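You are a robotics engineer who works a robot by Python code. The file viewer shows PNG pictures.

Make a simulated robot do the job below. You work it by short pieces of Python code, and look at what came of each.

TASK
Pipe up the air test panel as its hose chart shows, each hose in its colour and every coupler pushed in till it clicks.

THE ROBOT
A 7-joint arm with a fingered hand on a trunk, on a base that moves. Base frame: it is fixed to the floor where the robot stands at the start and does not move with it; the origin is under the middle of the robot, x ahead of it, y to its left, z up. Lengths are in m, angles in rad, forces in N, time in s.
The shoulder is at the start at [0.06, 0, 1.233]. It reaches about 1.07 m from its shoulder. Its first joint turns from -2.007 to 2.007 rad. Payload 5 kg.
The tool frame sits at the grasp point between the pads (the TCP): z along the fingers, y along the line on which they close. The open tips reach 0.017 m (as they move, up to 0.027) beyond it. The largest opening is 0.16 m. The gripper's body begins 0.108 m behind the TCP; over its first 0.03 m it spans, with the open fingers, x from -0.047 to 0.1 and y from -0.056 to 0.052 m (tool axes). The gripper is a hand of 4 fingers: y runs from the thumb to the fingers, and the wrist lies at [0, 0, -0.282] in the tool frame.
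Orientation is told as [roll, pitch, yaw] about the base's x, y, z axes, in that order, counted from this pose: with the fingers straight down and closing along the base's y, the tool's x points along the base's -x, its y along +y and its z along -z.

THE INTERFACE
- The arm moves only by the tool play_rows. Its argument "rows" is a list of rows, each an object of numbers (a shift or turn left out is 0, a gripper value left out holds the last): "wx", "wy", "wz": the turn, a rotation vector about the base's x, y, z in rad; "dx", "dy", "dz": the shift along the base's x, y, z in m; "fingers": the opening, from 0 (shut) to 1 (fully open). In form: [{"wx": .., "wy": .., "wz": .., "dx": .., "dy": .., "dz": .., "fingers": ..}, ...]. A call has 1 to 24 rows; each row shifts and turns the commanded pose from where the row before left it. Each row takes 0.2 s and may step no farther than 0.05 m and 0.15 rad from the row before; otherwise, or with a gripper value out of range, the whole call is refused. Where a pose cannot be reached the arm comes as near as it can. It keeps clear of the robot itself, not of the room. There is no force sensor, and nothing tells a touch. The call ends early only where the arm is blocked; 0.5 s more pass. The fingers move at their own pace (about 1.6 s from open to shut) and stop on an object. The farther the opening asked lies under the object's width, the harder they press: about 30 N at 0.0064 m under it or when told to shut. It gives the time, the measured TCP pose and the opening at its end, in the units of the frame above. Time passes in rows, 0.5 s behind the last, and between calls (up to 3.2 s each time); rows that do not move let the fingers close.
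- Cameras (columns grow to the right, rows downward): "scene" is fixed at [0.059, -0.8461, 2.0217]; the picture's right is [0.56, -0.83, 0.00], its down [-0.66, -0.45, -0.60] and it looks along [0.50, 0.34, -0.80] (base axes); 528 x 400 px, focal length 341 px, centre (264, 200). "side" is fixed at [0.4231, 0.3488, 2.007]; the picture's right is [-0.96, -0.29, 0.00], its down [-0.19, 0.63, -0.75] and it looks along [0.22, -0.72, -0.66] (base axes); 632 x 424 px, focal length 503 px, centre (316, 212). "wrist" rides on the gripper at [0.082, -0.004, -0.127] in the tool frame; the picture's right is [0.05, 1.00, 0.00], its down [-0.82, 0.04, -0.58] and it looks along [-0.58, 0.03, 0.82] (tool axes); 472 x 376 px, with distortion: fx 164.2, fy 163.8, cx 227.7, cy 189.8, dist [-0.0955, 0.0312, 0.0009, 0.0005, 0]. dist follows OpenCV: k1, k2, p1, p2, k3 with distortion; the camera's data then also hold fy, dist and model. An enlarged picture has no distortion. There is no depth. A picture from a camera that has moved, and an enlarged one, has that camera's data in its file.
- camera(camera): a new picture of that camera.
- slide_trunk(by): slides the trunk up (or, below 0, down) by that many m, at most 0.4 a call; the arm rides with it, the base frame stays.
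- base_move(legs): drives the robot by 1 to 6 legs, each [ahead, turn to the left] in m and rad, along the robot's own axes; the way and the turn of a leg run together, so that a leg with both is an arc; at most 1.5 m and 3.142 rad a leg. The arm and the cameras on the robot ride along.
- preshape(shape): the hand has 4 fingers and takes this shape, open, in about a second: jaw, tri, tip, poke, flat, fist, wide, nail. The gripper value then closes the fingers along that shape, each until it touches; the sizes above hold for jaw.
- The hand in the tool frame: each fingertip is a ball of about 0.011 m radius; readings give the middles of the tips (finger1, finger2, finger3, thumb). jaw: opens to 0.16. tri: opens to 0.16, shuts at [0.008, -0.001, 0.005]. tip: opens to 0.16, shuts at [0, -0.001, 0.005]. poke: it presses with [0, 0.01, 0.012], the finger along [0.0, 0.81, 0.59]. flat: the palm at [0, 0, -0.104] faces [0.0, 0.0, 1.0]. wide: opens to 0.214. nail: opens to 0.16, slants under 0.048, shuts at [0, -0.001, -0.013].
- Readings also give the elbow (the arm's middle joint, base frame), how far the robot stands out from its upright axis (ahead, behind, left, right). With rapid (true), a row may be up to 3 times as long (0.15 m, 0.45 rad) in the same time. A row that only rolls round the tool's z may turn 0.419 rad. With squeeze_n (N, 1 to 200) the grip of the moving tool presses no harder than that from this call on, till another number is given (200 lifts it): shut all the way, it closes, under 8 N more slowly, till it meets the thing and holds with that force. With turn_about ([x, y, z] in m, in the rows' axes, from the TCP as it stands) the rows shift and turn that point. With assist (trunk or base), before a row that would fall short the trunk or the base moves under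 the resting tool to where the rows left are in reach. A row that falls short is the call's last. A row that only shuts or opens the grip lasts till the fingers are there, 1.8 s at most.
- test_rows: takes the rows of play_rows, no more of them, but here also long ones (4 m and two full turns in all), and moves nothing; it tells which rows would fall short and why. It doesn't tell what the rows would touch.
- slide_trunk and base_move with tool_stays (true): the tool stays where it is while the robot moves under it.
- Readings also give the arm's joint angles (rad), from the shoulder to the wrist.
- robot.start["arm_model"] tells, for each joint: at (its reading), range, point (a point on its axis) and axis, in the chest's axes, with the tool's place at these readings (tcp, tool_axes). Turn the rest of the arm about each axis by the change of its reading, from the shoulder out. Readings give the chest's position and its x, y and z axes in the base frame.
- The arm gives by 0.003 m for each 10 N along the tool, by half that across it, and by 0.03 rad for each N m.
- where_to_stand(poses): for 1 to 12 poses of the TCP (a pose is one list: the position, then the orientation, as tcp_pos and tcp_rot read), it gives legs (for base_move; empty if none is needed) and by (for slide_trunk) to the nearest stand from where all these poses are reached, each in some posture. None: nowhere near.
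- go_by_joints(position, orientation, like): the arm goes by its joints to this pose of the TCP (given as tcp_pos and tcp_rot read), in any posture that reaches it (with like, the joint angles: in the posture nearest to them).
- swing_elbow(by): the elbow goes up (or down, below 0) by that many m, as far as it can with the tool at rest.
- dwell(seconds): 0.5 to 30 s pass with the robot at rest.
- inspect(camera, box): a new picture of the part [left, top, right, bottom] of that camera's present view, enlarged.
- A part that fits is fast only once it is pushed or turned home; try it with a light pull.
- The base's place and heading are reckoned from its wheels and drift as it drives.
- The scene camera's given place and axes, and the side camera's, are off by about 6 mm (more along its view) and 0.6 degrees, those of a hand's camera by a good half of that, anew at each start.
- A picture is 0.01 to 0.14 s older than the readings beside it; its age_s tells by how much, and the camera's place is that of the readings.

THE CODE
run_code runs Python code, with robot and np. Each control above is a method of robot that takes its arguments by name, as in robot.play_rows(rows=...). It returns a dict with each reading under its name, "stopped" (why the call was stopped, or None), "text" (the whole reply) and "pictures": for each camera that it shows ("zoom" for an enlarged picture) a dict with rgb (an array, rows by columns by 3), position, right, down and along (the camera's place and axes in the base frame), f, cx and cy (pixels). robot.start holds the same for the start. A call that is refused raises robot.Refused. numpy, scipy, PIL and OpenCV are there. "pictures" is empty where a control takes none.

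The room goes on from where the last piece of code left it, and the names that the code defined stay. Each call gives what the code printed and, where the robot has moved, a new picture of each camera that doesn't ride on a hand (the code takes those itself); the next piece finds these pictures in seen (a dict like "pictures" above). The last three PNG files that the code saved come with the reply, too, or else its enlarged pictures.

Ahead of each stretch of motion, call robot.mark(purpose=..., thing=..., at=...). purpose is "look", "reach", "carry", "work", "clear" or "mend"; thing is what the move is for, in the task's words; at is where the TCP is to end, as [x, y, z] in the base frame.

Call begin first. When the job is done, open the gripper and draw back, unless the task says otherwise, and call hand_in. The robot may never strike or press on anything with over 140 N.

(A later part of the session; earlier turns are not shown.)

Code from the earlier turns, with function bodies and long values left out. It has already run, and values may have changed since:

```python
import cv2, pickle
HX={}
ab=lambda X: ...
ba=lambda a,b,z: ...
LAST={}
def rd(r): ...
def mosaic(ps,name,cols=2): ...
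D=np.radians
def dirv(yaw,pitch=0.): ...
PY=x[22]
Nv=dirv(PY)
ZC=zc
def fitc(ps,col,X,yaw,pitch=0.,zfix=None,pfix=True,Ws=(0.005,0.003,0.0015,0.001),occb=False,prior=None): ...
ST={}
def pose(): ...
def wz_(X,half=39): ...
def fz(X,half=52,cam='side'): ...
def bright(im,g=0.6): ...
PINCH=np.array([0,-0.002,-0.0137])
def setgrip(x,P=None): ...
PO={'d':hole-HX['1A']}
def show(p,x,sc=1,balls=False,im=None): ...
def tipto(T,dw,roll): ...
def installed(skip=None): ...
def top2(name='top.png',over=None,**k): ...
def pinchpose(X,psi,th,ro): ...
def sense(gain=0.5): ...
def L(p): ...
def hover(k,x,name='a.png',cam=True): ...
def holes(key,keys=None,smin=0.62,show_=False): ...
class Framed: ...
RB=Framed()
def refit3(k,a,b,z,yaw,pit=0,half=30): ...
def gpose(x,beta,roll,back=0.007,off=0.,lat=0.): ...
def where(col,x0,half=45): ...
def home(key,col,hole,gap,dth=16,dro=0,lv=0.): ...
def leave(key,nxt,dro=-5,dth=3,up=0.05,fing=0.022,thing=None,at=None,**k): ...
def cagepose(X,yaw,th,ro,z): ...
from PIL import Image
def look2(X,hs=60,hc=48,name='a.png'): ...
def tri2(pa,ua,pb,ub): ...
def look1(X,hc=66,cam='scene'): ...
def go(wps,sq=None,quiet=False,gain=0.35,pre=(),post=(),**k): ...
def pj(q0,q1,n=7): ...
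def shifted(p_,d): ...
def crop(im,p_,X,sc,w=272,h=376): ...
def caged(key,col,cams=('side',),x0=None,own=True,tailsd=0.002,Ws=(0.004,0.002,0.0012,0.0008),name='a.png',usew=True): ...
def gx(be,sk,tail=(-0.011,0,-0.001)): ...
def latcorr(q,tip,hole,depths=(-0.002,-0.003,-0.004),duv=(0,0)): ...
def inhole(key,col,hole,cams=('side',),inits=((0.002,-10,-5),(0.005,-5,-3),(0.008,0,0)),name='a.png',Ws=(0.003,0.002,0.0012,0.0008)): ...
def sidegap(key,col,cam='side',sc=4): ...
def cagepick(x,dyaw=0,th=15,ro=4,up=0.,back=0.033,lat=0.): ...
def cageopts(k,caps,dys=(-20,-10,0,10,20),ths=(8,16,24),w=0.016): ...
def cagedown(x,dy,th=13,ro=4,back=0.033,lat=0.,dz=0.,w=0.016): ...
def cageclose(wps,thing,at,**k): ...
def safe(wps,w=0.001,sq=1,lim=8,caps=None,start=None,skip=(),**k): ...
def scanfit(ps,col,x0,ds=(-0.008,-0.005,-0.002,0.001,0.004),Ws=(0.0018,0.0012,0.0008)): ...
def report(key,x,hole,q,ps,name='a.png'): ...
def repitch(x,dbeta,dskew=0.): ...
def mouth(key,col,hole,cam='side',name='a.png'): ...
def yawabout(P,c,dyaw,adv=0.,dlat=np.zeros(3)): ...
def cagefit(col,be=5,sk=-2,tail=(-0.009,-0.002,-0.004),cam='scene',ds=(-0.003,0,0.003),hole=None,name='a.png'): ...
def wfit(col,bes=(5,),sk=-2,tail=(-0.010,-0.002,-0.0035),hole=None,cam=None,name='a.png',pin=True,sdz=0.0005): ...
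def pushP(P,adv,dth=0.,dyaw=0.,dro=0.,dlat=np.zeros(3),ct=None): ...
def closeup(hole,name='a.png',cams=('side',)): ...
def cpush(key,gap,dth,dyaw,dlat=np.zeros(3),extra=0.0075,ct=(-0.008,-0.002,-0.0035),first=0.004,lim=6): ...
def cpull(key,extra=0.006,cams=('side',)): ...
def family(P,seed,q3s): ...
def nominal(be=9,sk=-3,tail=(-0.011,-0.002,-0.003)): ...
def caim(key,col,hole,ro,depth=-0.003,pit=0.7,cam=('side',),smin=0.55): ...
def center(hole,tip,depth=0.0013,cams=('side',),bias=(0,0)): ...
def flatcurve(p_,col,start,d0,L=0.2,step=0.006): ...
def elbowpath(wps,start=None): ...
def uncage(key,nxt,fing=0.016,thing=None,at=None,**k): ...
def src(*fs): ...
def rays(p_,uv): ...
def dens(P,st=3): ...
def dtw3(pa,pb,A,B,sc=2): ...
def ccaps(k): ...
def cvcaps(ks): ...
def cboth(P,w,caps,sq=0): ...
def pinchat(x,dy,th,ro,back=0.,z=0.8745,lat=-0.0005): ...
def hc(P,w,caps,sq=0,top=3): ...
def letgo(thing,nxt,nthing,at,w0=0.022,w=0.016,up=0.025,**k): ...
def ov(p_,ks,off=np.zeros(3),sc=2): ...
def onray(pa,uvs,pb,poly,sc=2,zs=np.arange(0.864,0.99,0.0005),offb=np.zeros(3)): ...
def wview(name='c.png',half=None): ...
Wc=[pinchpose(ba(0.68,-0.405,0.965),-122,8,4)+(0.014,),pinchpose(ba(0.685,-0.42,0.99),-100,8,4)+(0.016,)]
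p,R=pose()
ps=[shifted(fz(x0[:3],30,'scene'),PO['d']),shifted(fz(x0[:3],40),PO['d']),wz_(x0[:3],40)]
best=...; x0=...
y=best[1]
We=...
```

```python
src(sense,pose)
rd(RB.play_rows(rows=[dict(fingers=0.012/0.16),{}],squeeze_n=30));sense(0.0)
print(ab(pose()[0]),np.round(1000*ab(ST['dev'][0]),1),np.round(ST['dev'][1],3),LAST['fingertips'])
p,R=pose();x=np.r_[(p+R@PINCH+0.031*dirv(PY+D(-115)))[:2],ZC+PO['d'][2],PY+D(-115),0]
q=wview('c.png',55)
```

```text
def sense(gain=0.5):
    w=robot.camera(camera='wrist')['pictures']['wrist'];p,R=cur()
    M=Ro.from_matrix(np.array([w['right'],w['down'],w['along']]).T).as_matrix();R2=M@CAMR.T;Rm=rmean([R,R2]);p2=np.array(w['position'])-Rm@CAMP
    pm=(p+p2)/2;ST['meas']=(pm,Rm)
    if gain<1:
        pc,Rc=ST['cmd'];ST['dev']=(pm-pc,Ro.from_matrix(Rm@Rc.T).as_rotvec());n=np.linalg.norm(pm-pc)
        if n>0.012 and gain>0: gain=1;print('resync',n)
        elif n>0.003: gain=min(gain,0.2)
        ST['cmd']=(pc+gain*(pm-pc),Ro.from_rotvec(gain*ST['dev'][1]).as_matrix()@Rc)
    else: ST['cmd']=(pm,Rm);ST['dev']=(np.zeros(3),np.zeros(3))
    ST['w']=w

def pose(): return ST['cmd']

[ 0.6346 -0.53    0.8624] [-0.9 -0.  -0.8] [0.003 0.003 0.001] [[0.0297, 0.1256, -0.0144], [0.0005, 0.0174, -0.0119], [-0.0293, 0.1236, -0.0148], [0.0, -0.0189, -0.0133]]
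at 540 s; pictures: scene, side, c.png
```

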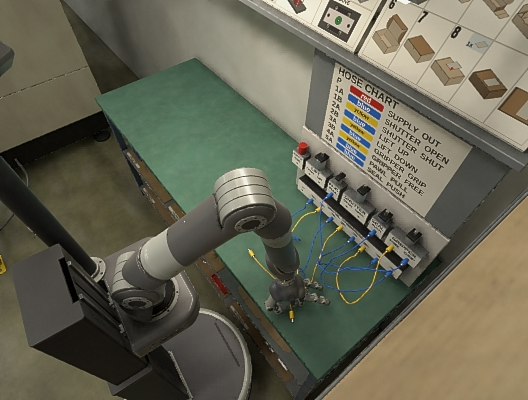

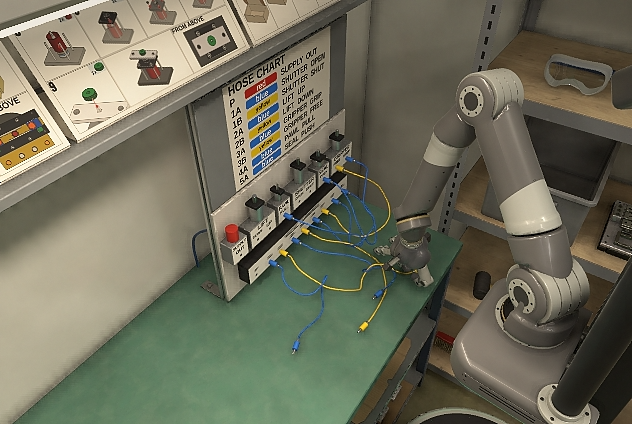

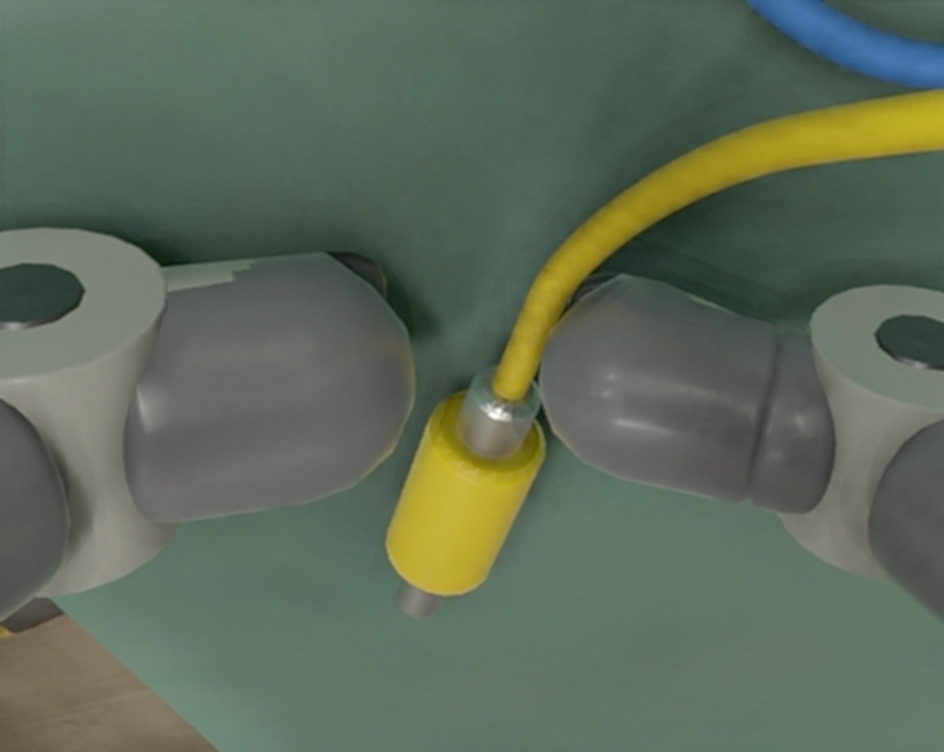

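```python
sense(0.8)
p,R=pose();x=np.r_[(p+R@PINCH+0.031*dirv(PY+D(-116)))[:2],ZC+PO['d'][2],PY+D(-130),0]
x,im=hover('Y3b',x);Image.fromarray(cv2.resize(im,None,fx=2,fy=2)).save('a.png')
print('tail in hand',np.round(1000*R.T@(x[:3]-0.02*dirv(x[3])-p),1),ab(p+R@PINCH))
nominal(11,-2)
W=[(p+[0,0,0.014],R,0.007),pinchpose(ba(0.655,-0.50,0.95),-95,10,5),pinchpose(ba(0.70,-0.475,1.03),-50,9,8),pinchpose(ba(0.81,-0.48,1.09),-8,12,14),tipto(HX['SHUT']+PO['d']-0.018*Nv,dirv(PY,D(1.5)),D(16))+(0.014,)]
elbowpath(W);print(safe(W,vmax=0.03,skip=('thumb','finger','rear','front'),caps=installed()+cvcaps(['B4','Y1'])))
```

```text
hover fit [ 0.622  -0.5545  0.8691] -125.0 75 0.43 shift [ 3.5 -0.4 -1.1]
tail in hand [-9.   3.3 -5.4] [ 0.6322 -0.5263  0.875 ]
elbow b min -0.59 end [ 0.47 -0.59  1.46]
clear 60 [(14.5, 18, 'front', 'B4'), (14.7, 6, 'rear', 'Y1'), (21.4, 10, 'rear', 'B4'), (24.9, 59, 'front', 'PULL')]
track [ 1.    0.89  1.05  1.6  -0.81  1.06 -1.86] (np.float64(0.0), np.float64(0.21), np.float64(0.16))
23 rows: every row is in reach
True
at 540 s; pictures: scene, side, a.png
```

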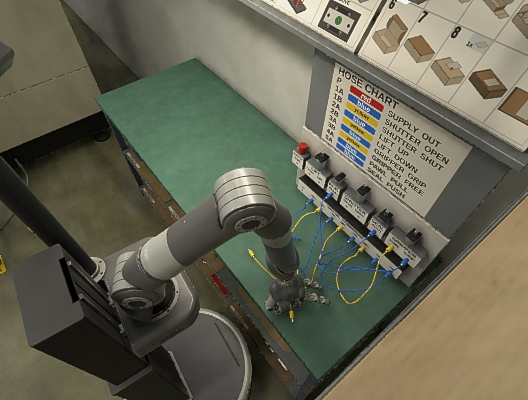

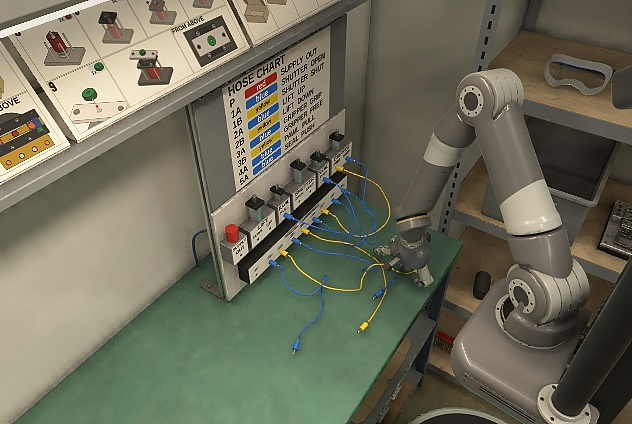

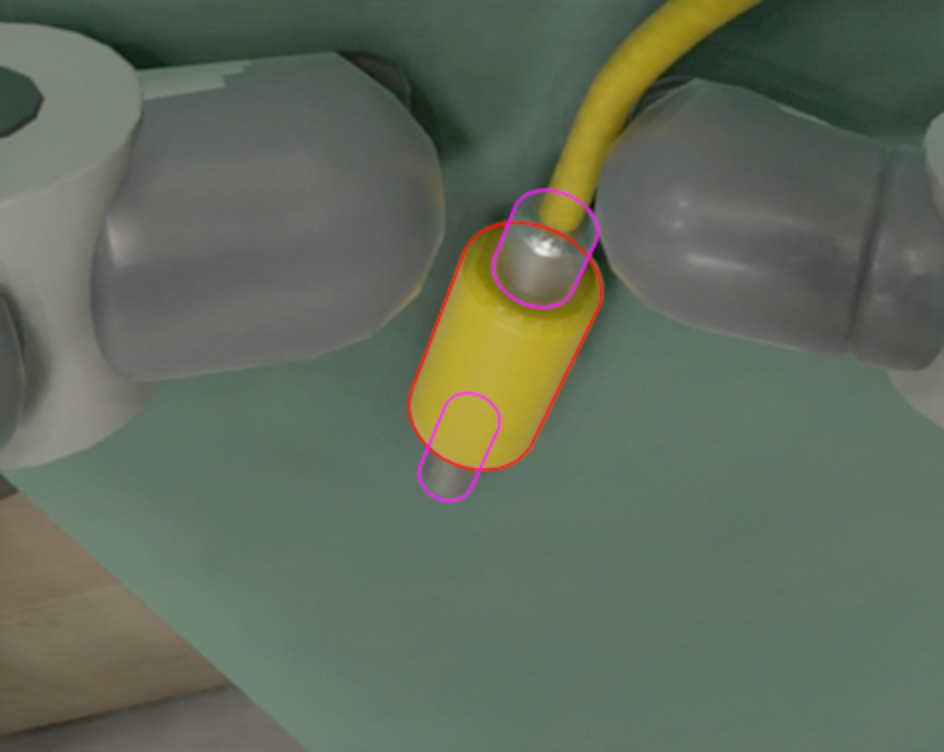

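```python
cageclose(W[:2],'yellow hose from 1B to SHUTTER SHUT',W[-1][0],vmax=0.03)
x,tip=wfit('y',(4,9,14,19),tail=(-0.011,-0.002,-0.003),sdz=0.0002,name='b.png')
```

```text
rows 6 t 543.2 at [ 0.6582 -0.5027  0.9367] dev mm [ 1.3 -0.1 -0. ] [-0.001  0.006 -0.003] w 0.0002 q [0.658, 0.471, 0.44, 2.356, -1.14, 0.471, 0.578]
[[0.0296, 0.0967, 0.0044], [0.0002, 0.0069, -0.0111], [-0.0303, 0.0951, 0.0036], [0.0, -0.0115, -0.0123]]
4 -> 4.0 {'s': (19, 1.4), 'p': (0, None), 't': (1, 4.5)}
9 -> 19.4 {'s': (42, 0.6), 'p': (17, 0.3), 't': (4, 5.3)}
14 -> 19.4 {'s': (44, 0.7), 'p': (20, 0.2), 't': (7, 2.6)}
19 -> 19.5 {'s': (43, 0.6), 'p': (21, 0.1), 't': (6, 1.2)}
tail [-10.6  -2.4  -3.2] beta 19.5 skew -2.5 | yaw -96.7 pitch -9.6 tip from hole [ -2.8 -23.5  -4. ]
at 543 s; pictures: scene, side, a.png, b.png
```

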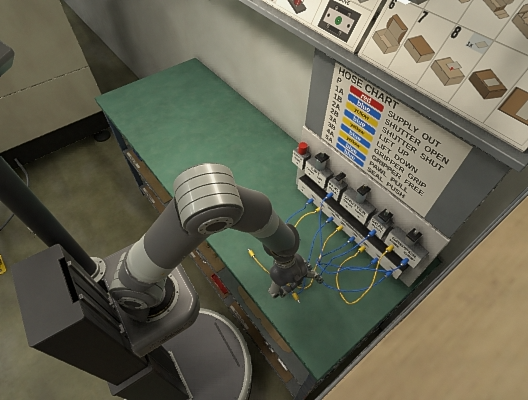

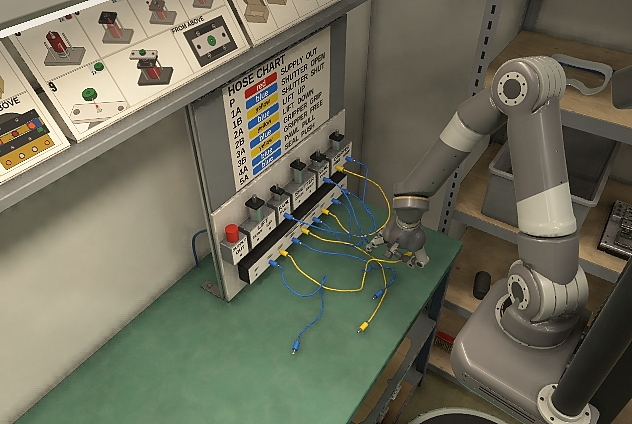

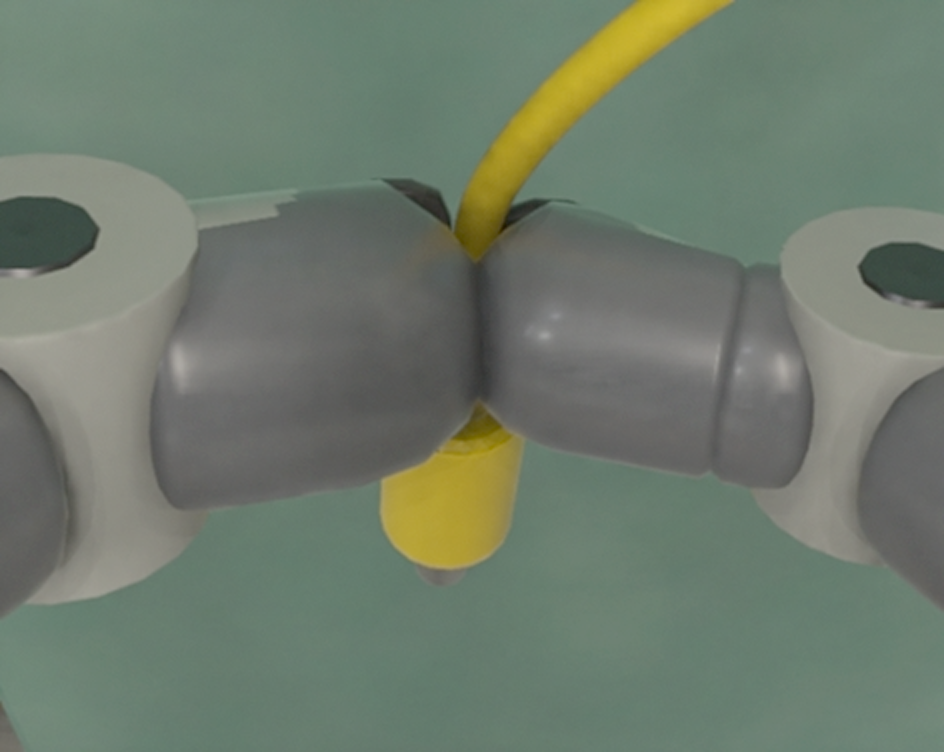

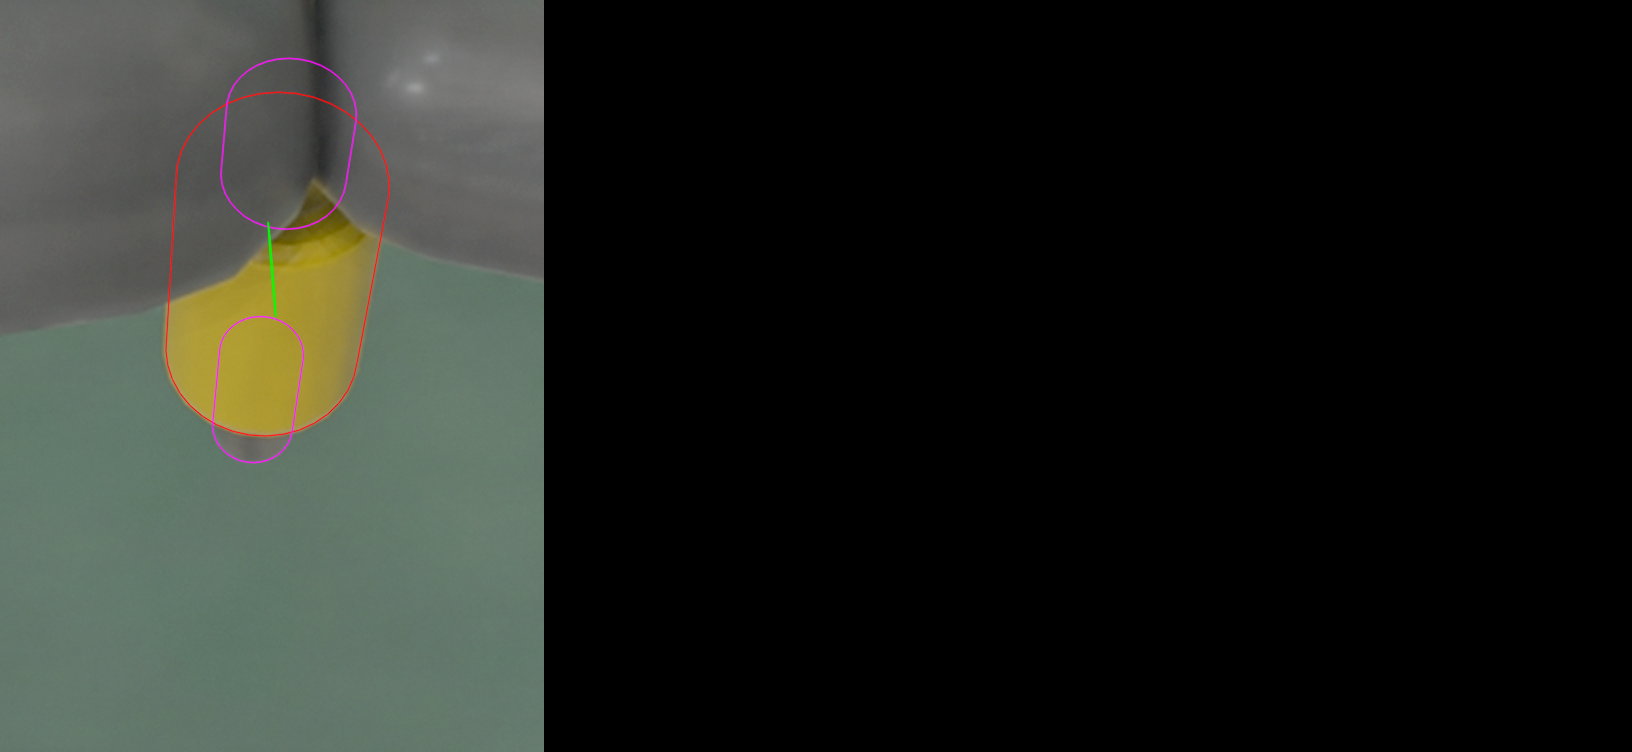

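```python
nominal(16,-2)
W2=W[2:4]+[tipto(HX['SHUT']+PO['d']-0.018*Nv,dirv(PY,D(1.5)),D(16))+(0.014,)]
if safe(W2,vmax=0.03,skip=('thumb','finger','rear','front')): go(W2,sq=22,gain=0.2,vmax=0.03,post=[{}])
hole=holes('SHUT','self');x,tip=wfit('y',(9,14,19,24),hole=hole,cam=('side',),tail=(-0.011,-0.002,-0.003),sdz=0.0002,name='b.png')
top2(a0=0.55,a1=1.0,b0=-0.78,b1=0.0,res=0.0008)
```

```text
clear 49 [(26.2, 48, 'front', 'PULL'), (35.5, 48, 'thumb', 'PUSH'), (36.2, 48, 'front', 'pawl'), (49.6, 46, 'front', 'shutter')]
track [ 1.06  0.88  1.08  1.69 -0.8   0.91 -1.8 ] (np.float64(0.0), np.float64(0.21), np.float64(0.15))
19 rows: every row is in reach
rows 20 t 547.7 at [ 0.8961 -0.4788  1.0603] dev mm [-0.6  0.5  0.1] [-0.003 -0.003  0.   ] w 0.0002 q [1.108, 0.946, 1.178, 1.703, -0.937, 0.955, -1.719]
holes [('UP', 0.18), ('OPEN', 0.72), ('SHUT', 1.0)] err 0.03 off [ 1.7 -0.3 -1.6]
9 -> 9.3 {'s': (30, 0.8), 'p': (10, 2.4), 't': (9, 1.2)}
14 -> 16.7 {'s': (32, 0.4), 'p': (24, 0.1), 't': (7, 2.1)}
19 -> 16.7 {'s': (33, 0.3), 'p': (24, 0.2), 't': (9, 1.9)}
24 -> 18.3 {'s': (37, 0.7), 'p': (11, 2.1), 't': (8, 0.5)}
tail [-9.5 -2.5 -3. ] beta 16.7 skew -4.3 | yaw -2.0 pitch 0.2 tip from hole [-19.7   1.2  -0.5]
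at 548 s; pictures: scene, side, b.png, top.png
```

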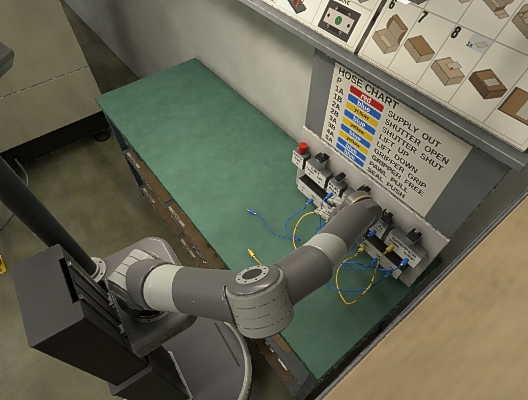

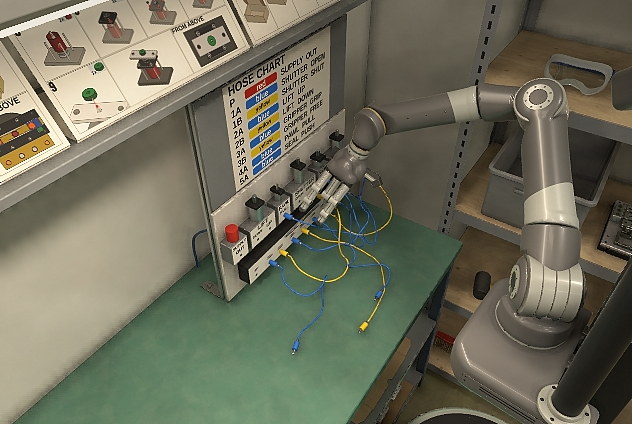

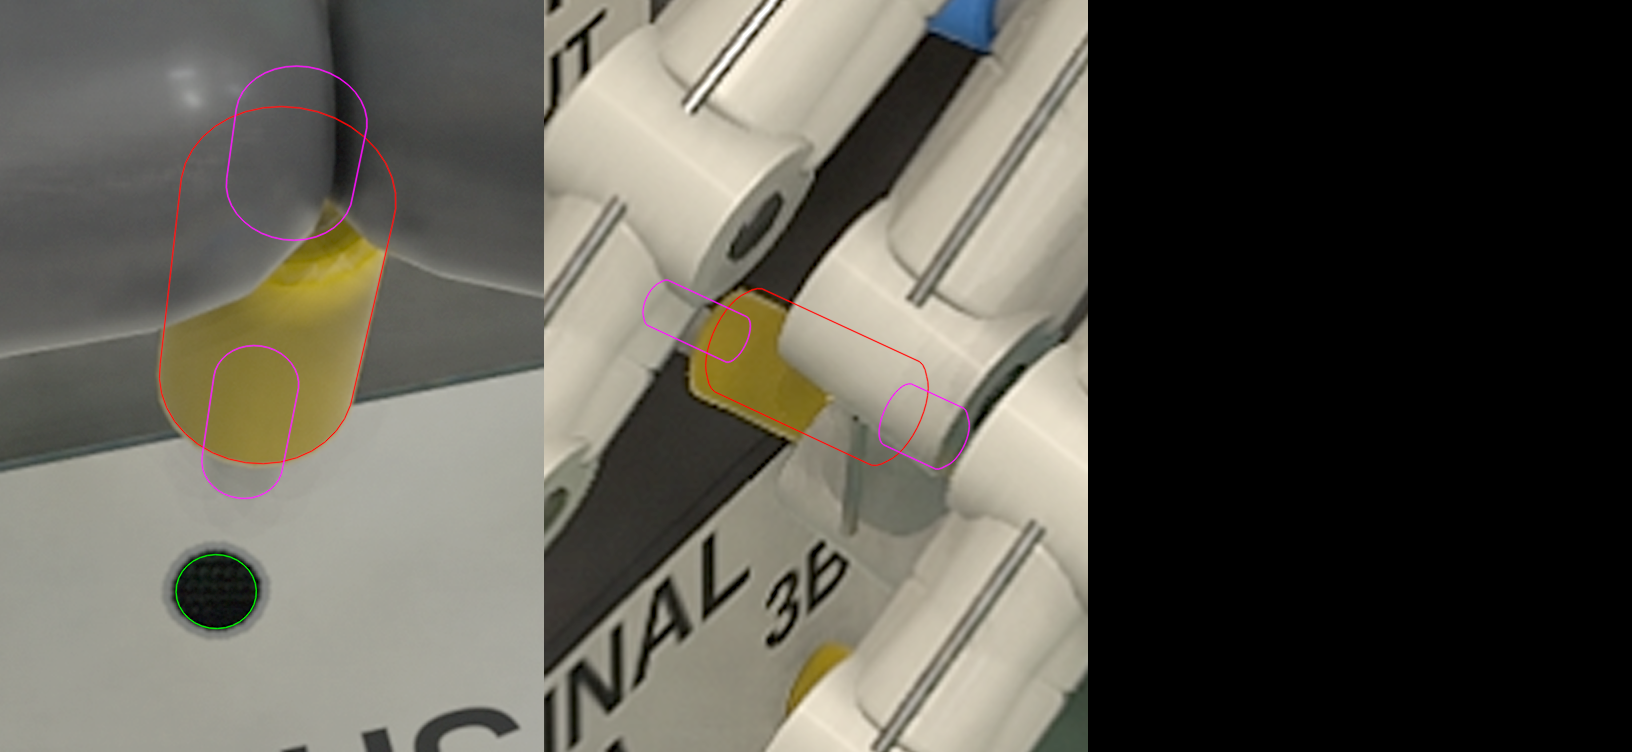

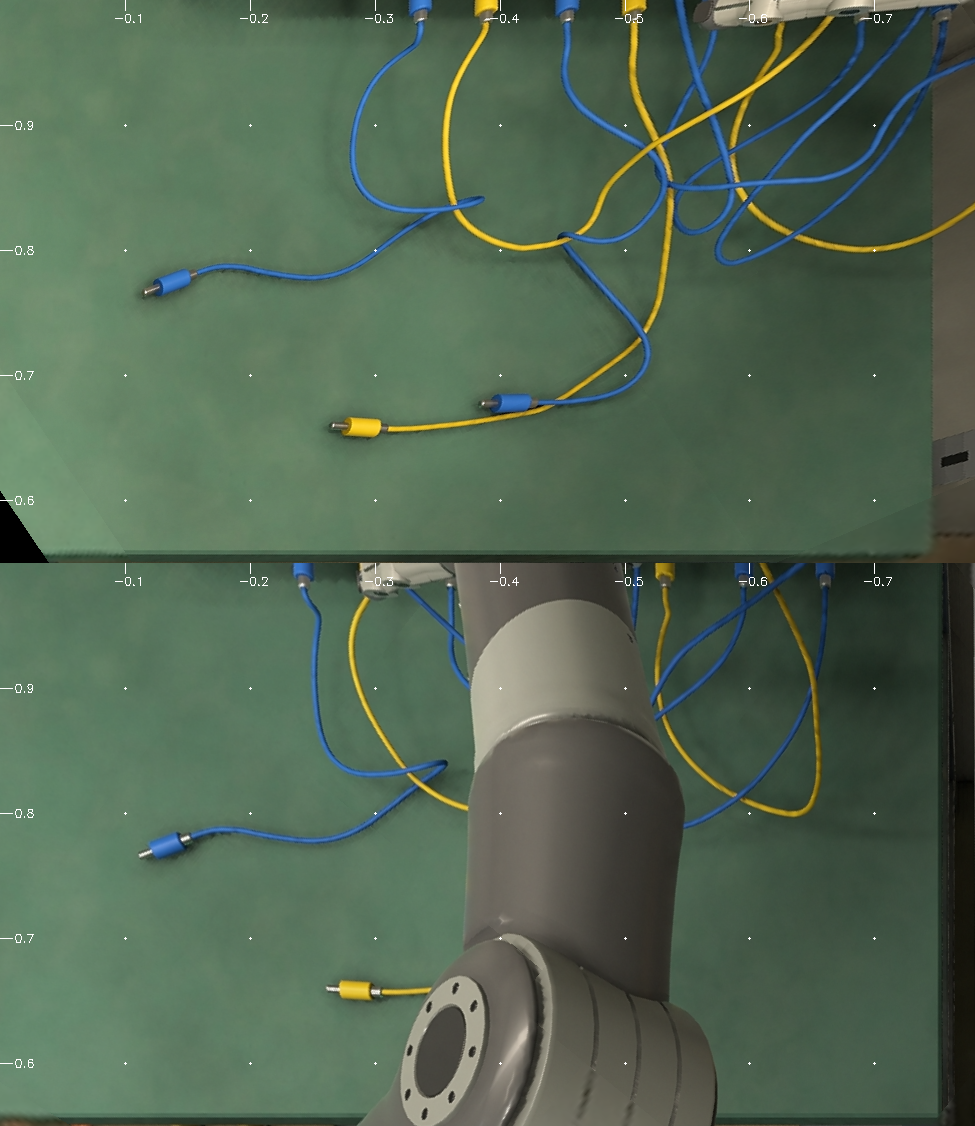

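```python
x,tip=wfit('y',(16.7,),-4,hole=hole,cam=('side',),tail=(-0.0105,-0.0025,-0.002),sdz=0.0002,name='b.png')
setgrip(x);x,hole,tip=caim('SHUT','y',hole,16,depth=-0.004)
```

```text
16.7 -> 16.8 {'s': (34, 0.6), 'p': (25, 0.4), 't': (10, 1.1)}
tail [-10.6  -2.9  -2. ] beta 16.8 skew -3.7 | yaw -1.5 pitch 0.3 tip from hole [-18.2   1.5  -1.1]
[(23.3, 'front', 'PULL'), (23.6, 'thumb', 'PUSH')]
rows 5 t 548.9 at [ 0.9102 -0.4817  1.0611] dev mm [-0.8  0.3 -1.1] [-0.     0.005 -0.002] w 0.0002 q [1.073, 0.97, 1.168, 1.641, -0.942, 0.993, -1.77]
holes [('UP', 0.24), ('OPEN', 0.32), ('SHUT', 0.67)] err 0.01 off [ 2.1  0.6 -0.2]
16.79395684541457 -> 15.8 {'s': (35, 0.3), 'p': (20, 0.2), 't': (9, 2.7)}
tail [-9.9 -2.8 -2. ] beta 15.8 skew -3.7 | yaw -0.2 pitch 1.7 tip from hole [-5.2 -1.  -0.8]
at 549 s; pictures: scene, side, b.png, a.png
```

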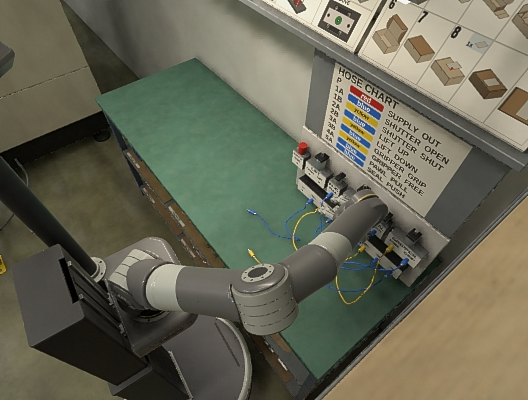

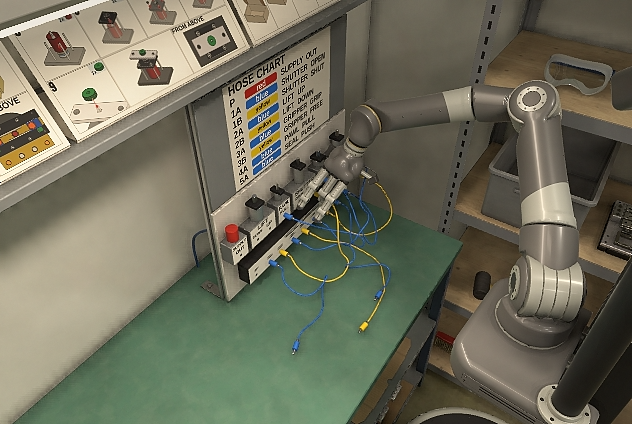

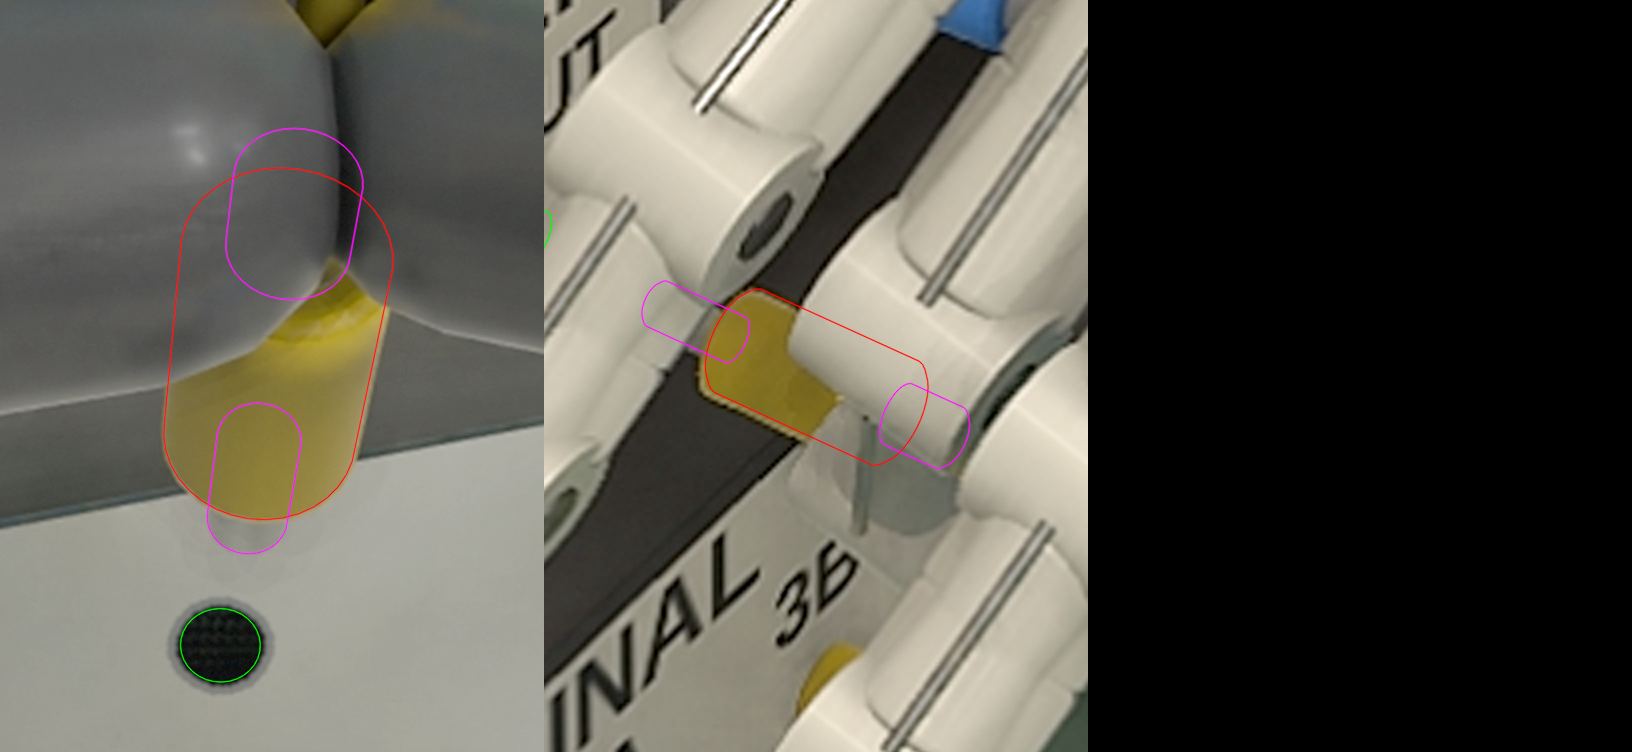

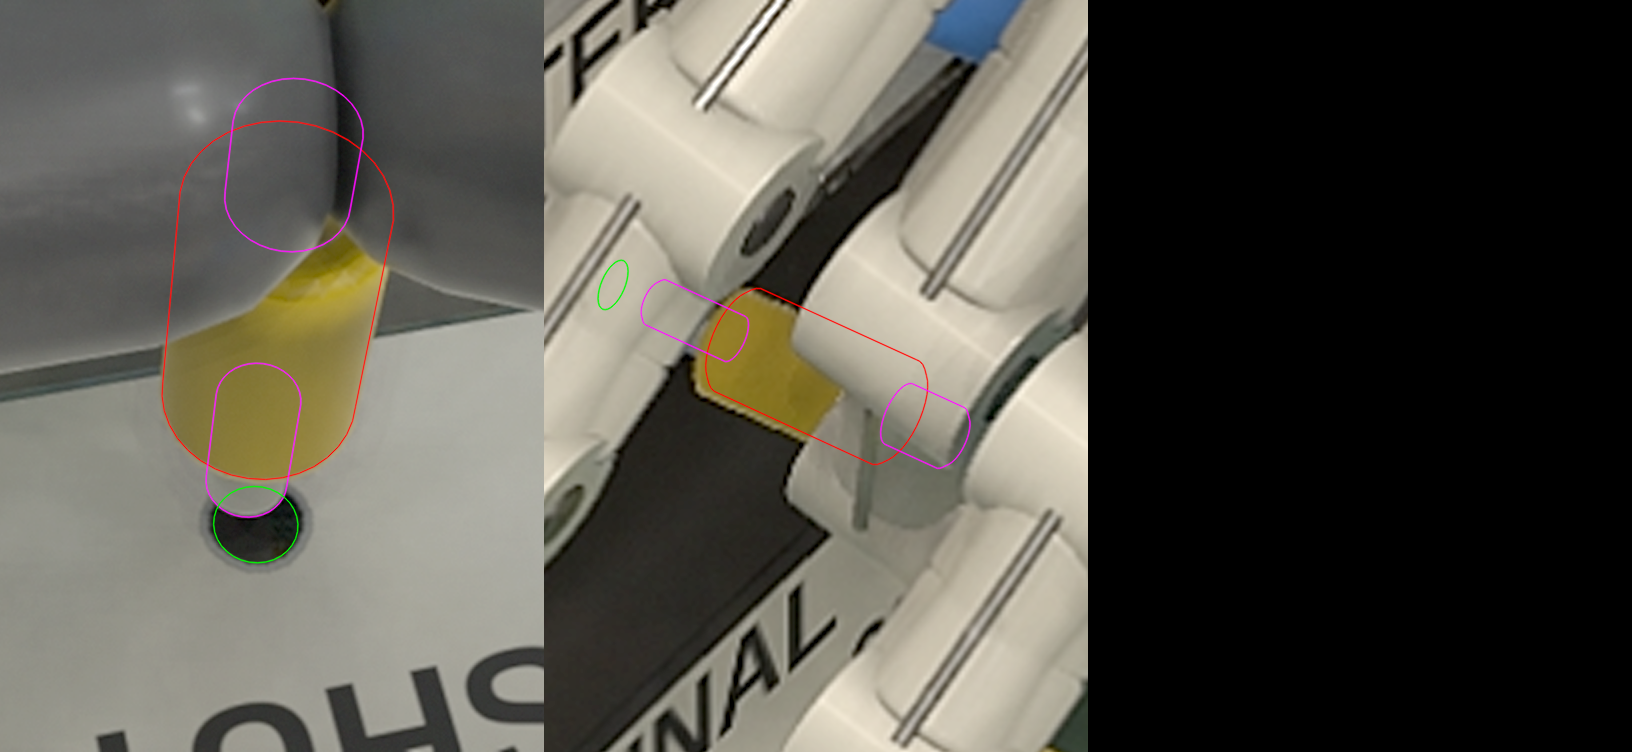

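```python
setgrip(x);center(hole,tip,depth=0.001,bias=(0,0.0003))
```

```text
rows 5 t 550.4 at [ 0.9164 -0.4807  1.0622] dev mm [-0.5  0.2 -0.7] [-0.     0.004 -0.002] w 0.0002 q [1.054, 0.976, 1.162, 1.618, -0.942, 1.002, -1.773]
at 550 s; pictures: scene, side, a.png
```

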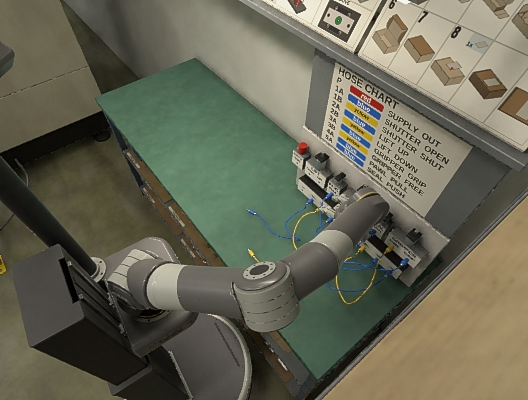

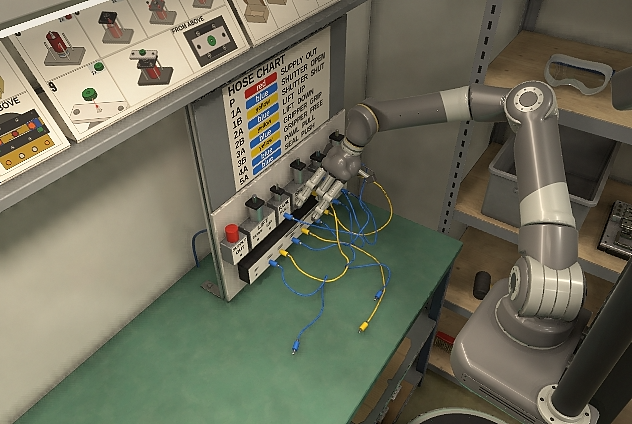

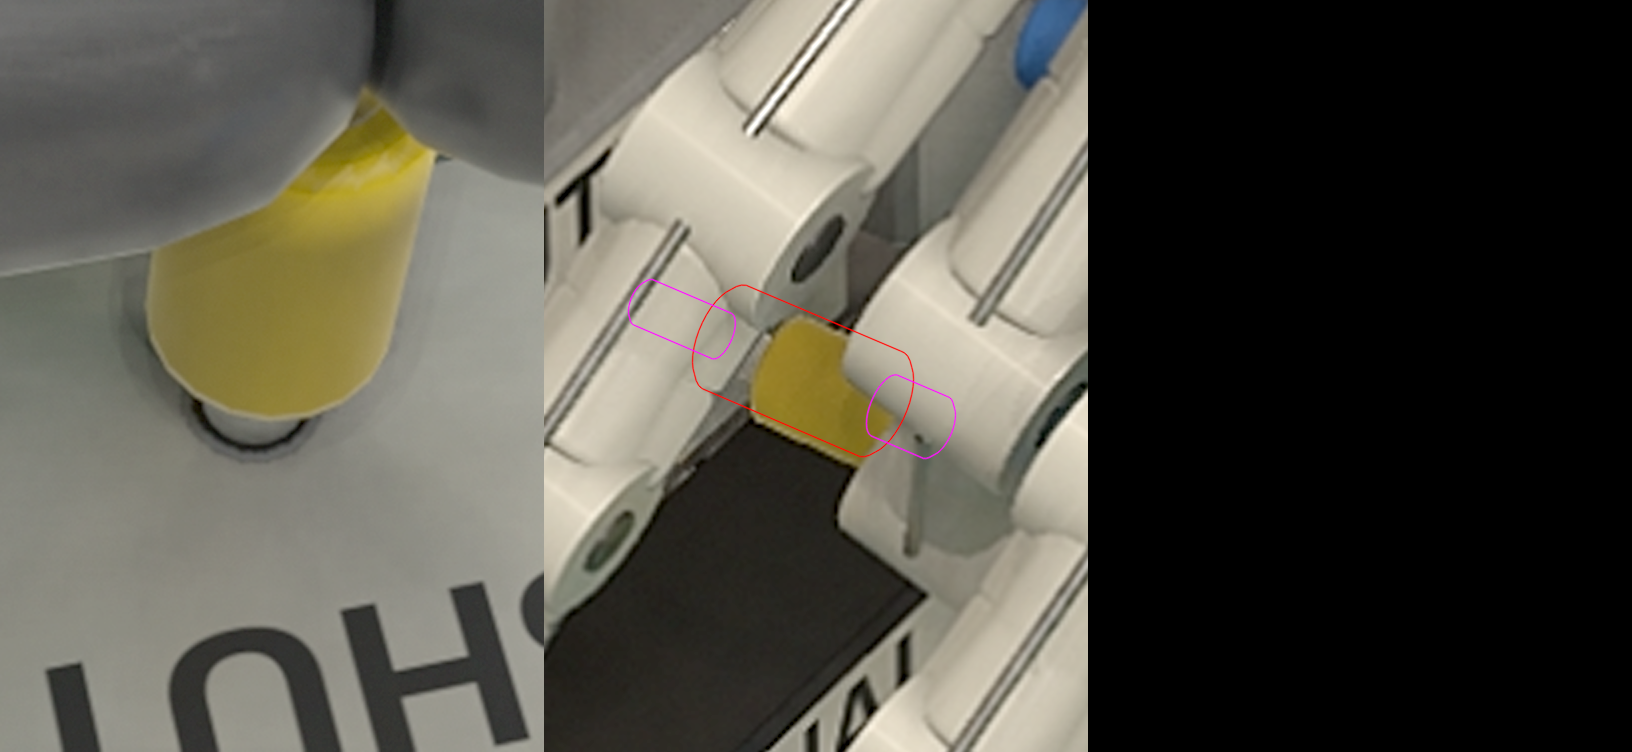

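```python
cpush('SHUT',0.0107,0,4,ba(0,0,0.001),extra=0.008)
```

```text
[[(15.1, 'thumb', 'PUSH'), (16.9, 'front', 'pawl')], [(9.8, 'thumb', 'PUSH'), (17.3, 'front', 'pawl')], [(6.9, 'thumb', 'PUSH'), (12.3, 'front', 'pawl')]]
rows 9 t 552.3 at [ 0.9349 -0.4812  1.0632] dev mm [-8.2  0.  -0.4] [ 0.004  0.01  -0.006] w 0.0002 q [1.016, 1.012, 1.157, 1.536, -0.948, 1.08, -1.885]
[[0.0293, 0.094, 0.0049], [-0.0002, 0.0077, -0.0108], [-0.0298, 0.0955, 0.0058], [0.0, -0.0115, -0.0123]]
at 552 s; pictures: scene, side, a.png
```

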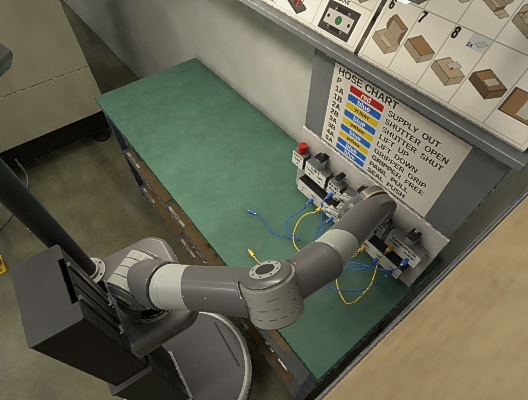

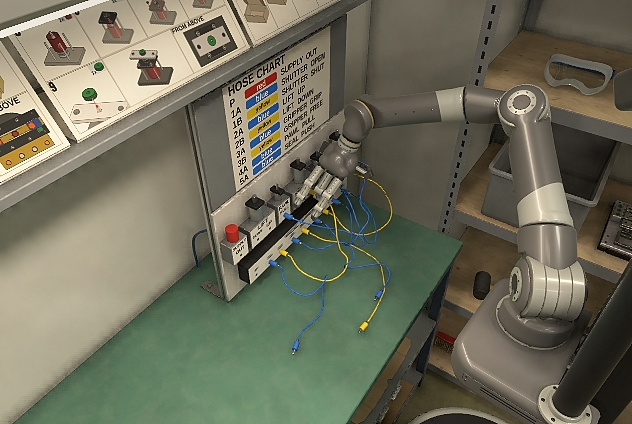

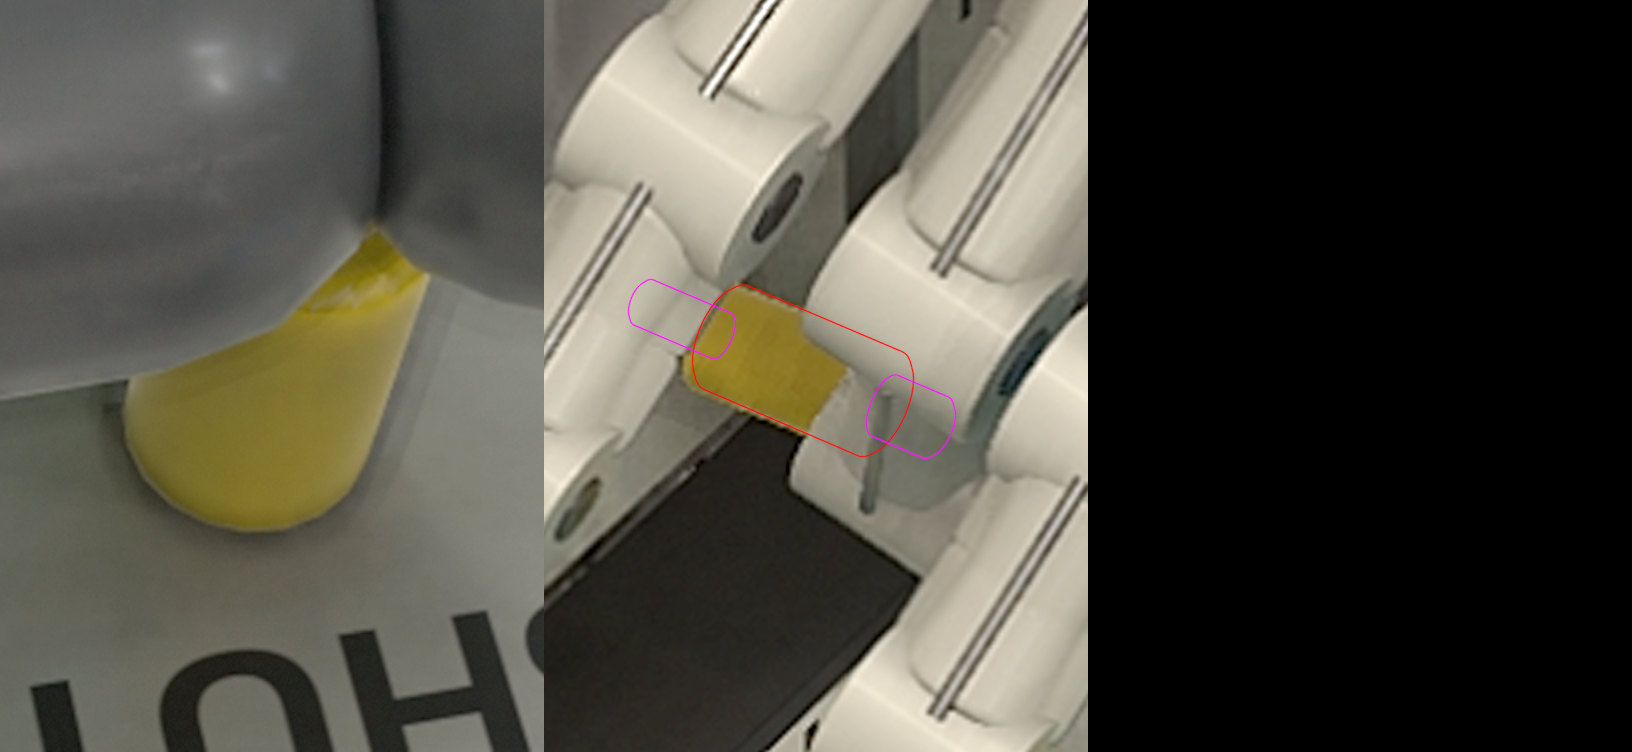

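```python
cpull('SHUT',0.006);print(LAST['fingertips'])
```

```text
rows 6 t 553.8 at [ 0.9207 -0.4812  1.0632] dev mm [ 3.3  0.3 -0.4] [-0.002 -0.    -0.001] w 0.0002 q [1.042, 1.012, 1.182, 1.567, -0.967, 1.065, -1.871]
hand came back 2.7 elbow [ 0.47 -0.62  1.42]
[[0.0293, 0.094, 0.0049], [0.0001, 0.0075, -0.0101], [-0.0298, 0.0955, 0.0058], [0.0, -0.0115, -0.0123]]
at 554 s; pictures: scene, side, a.png
```

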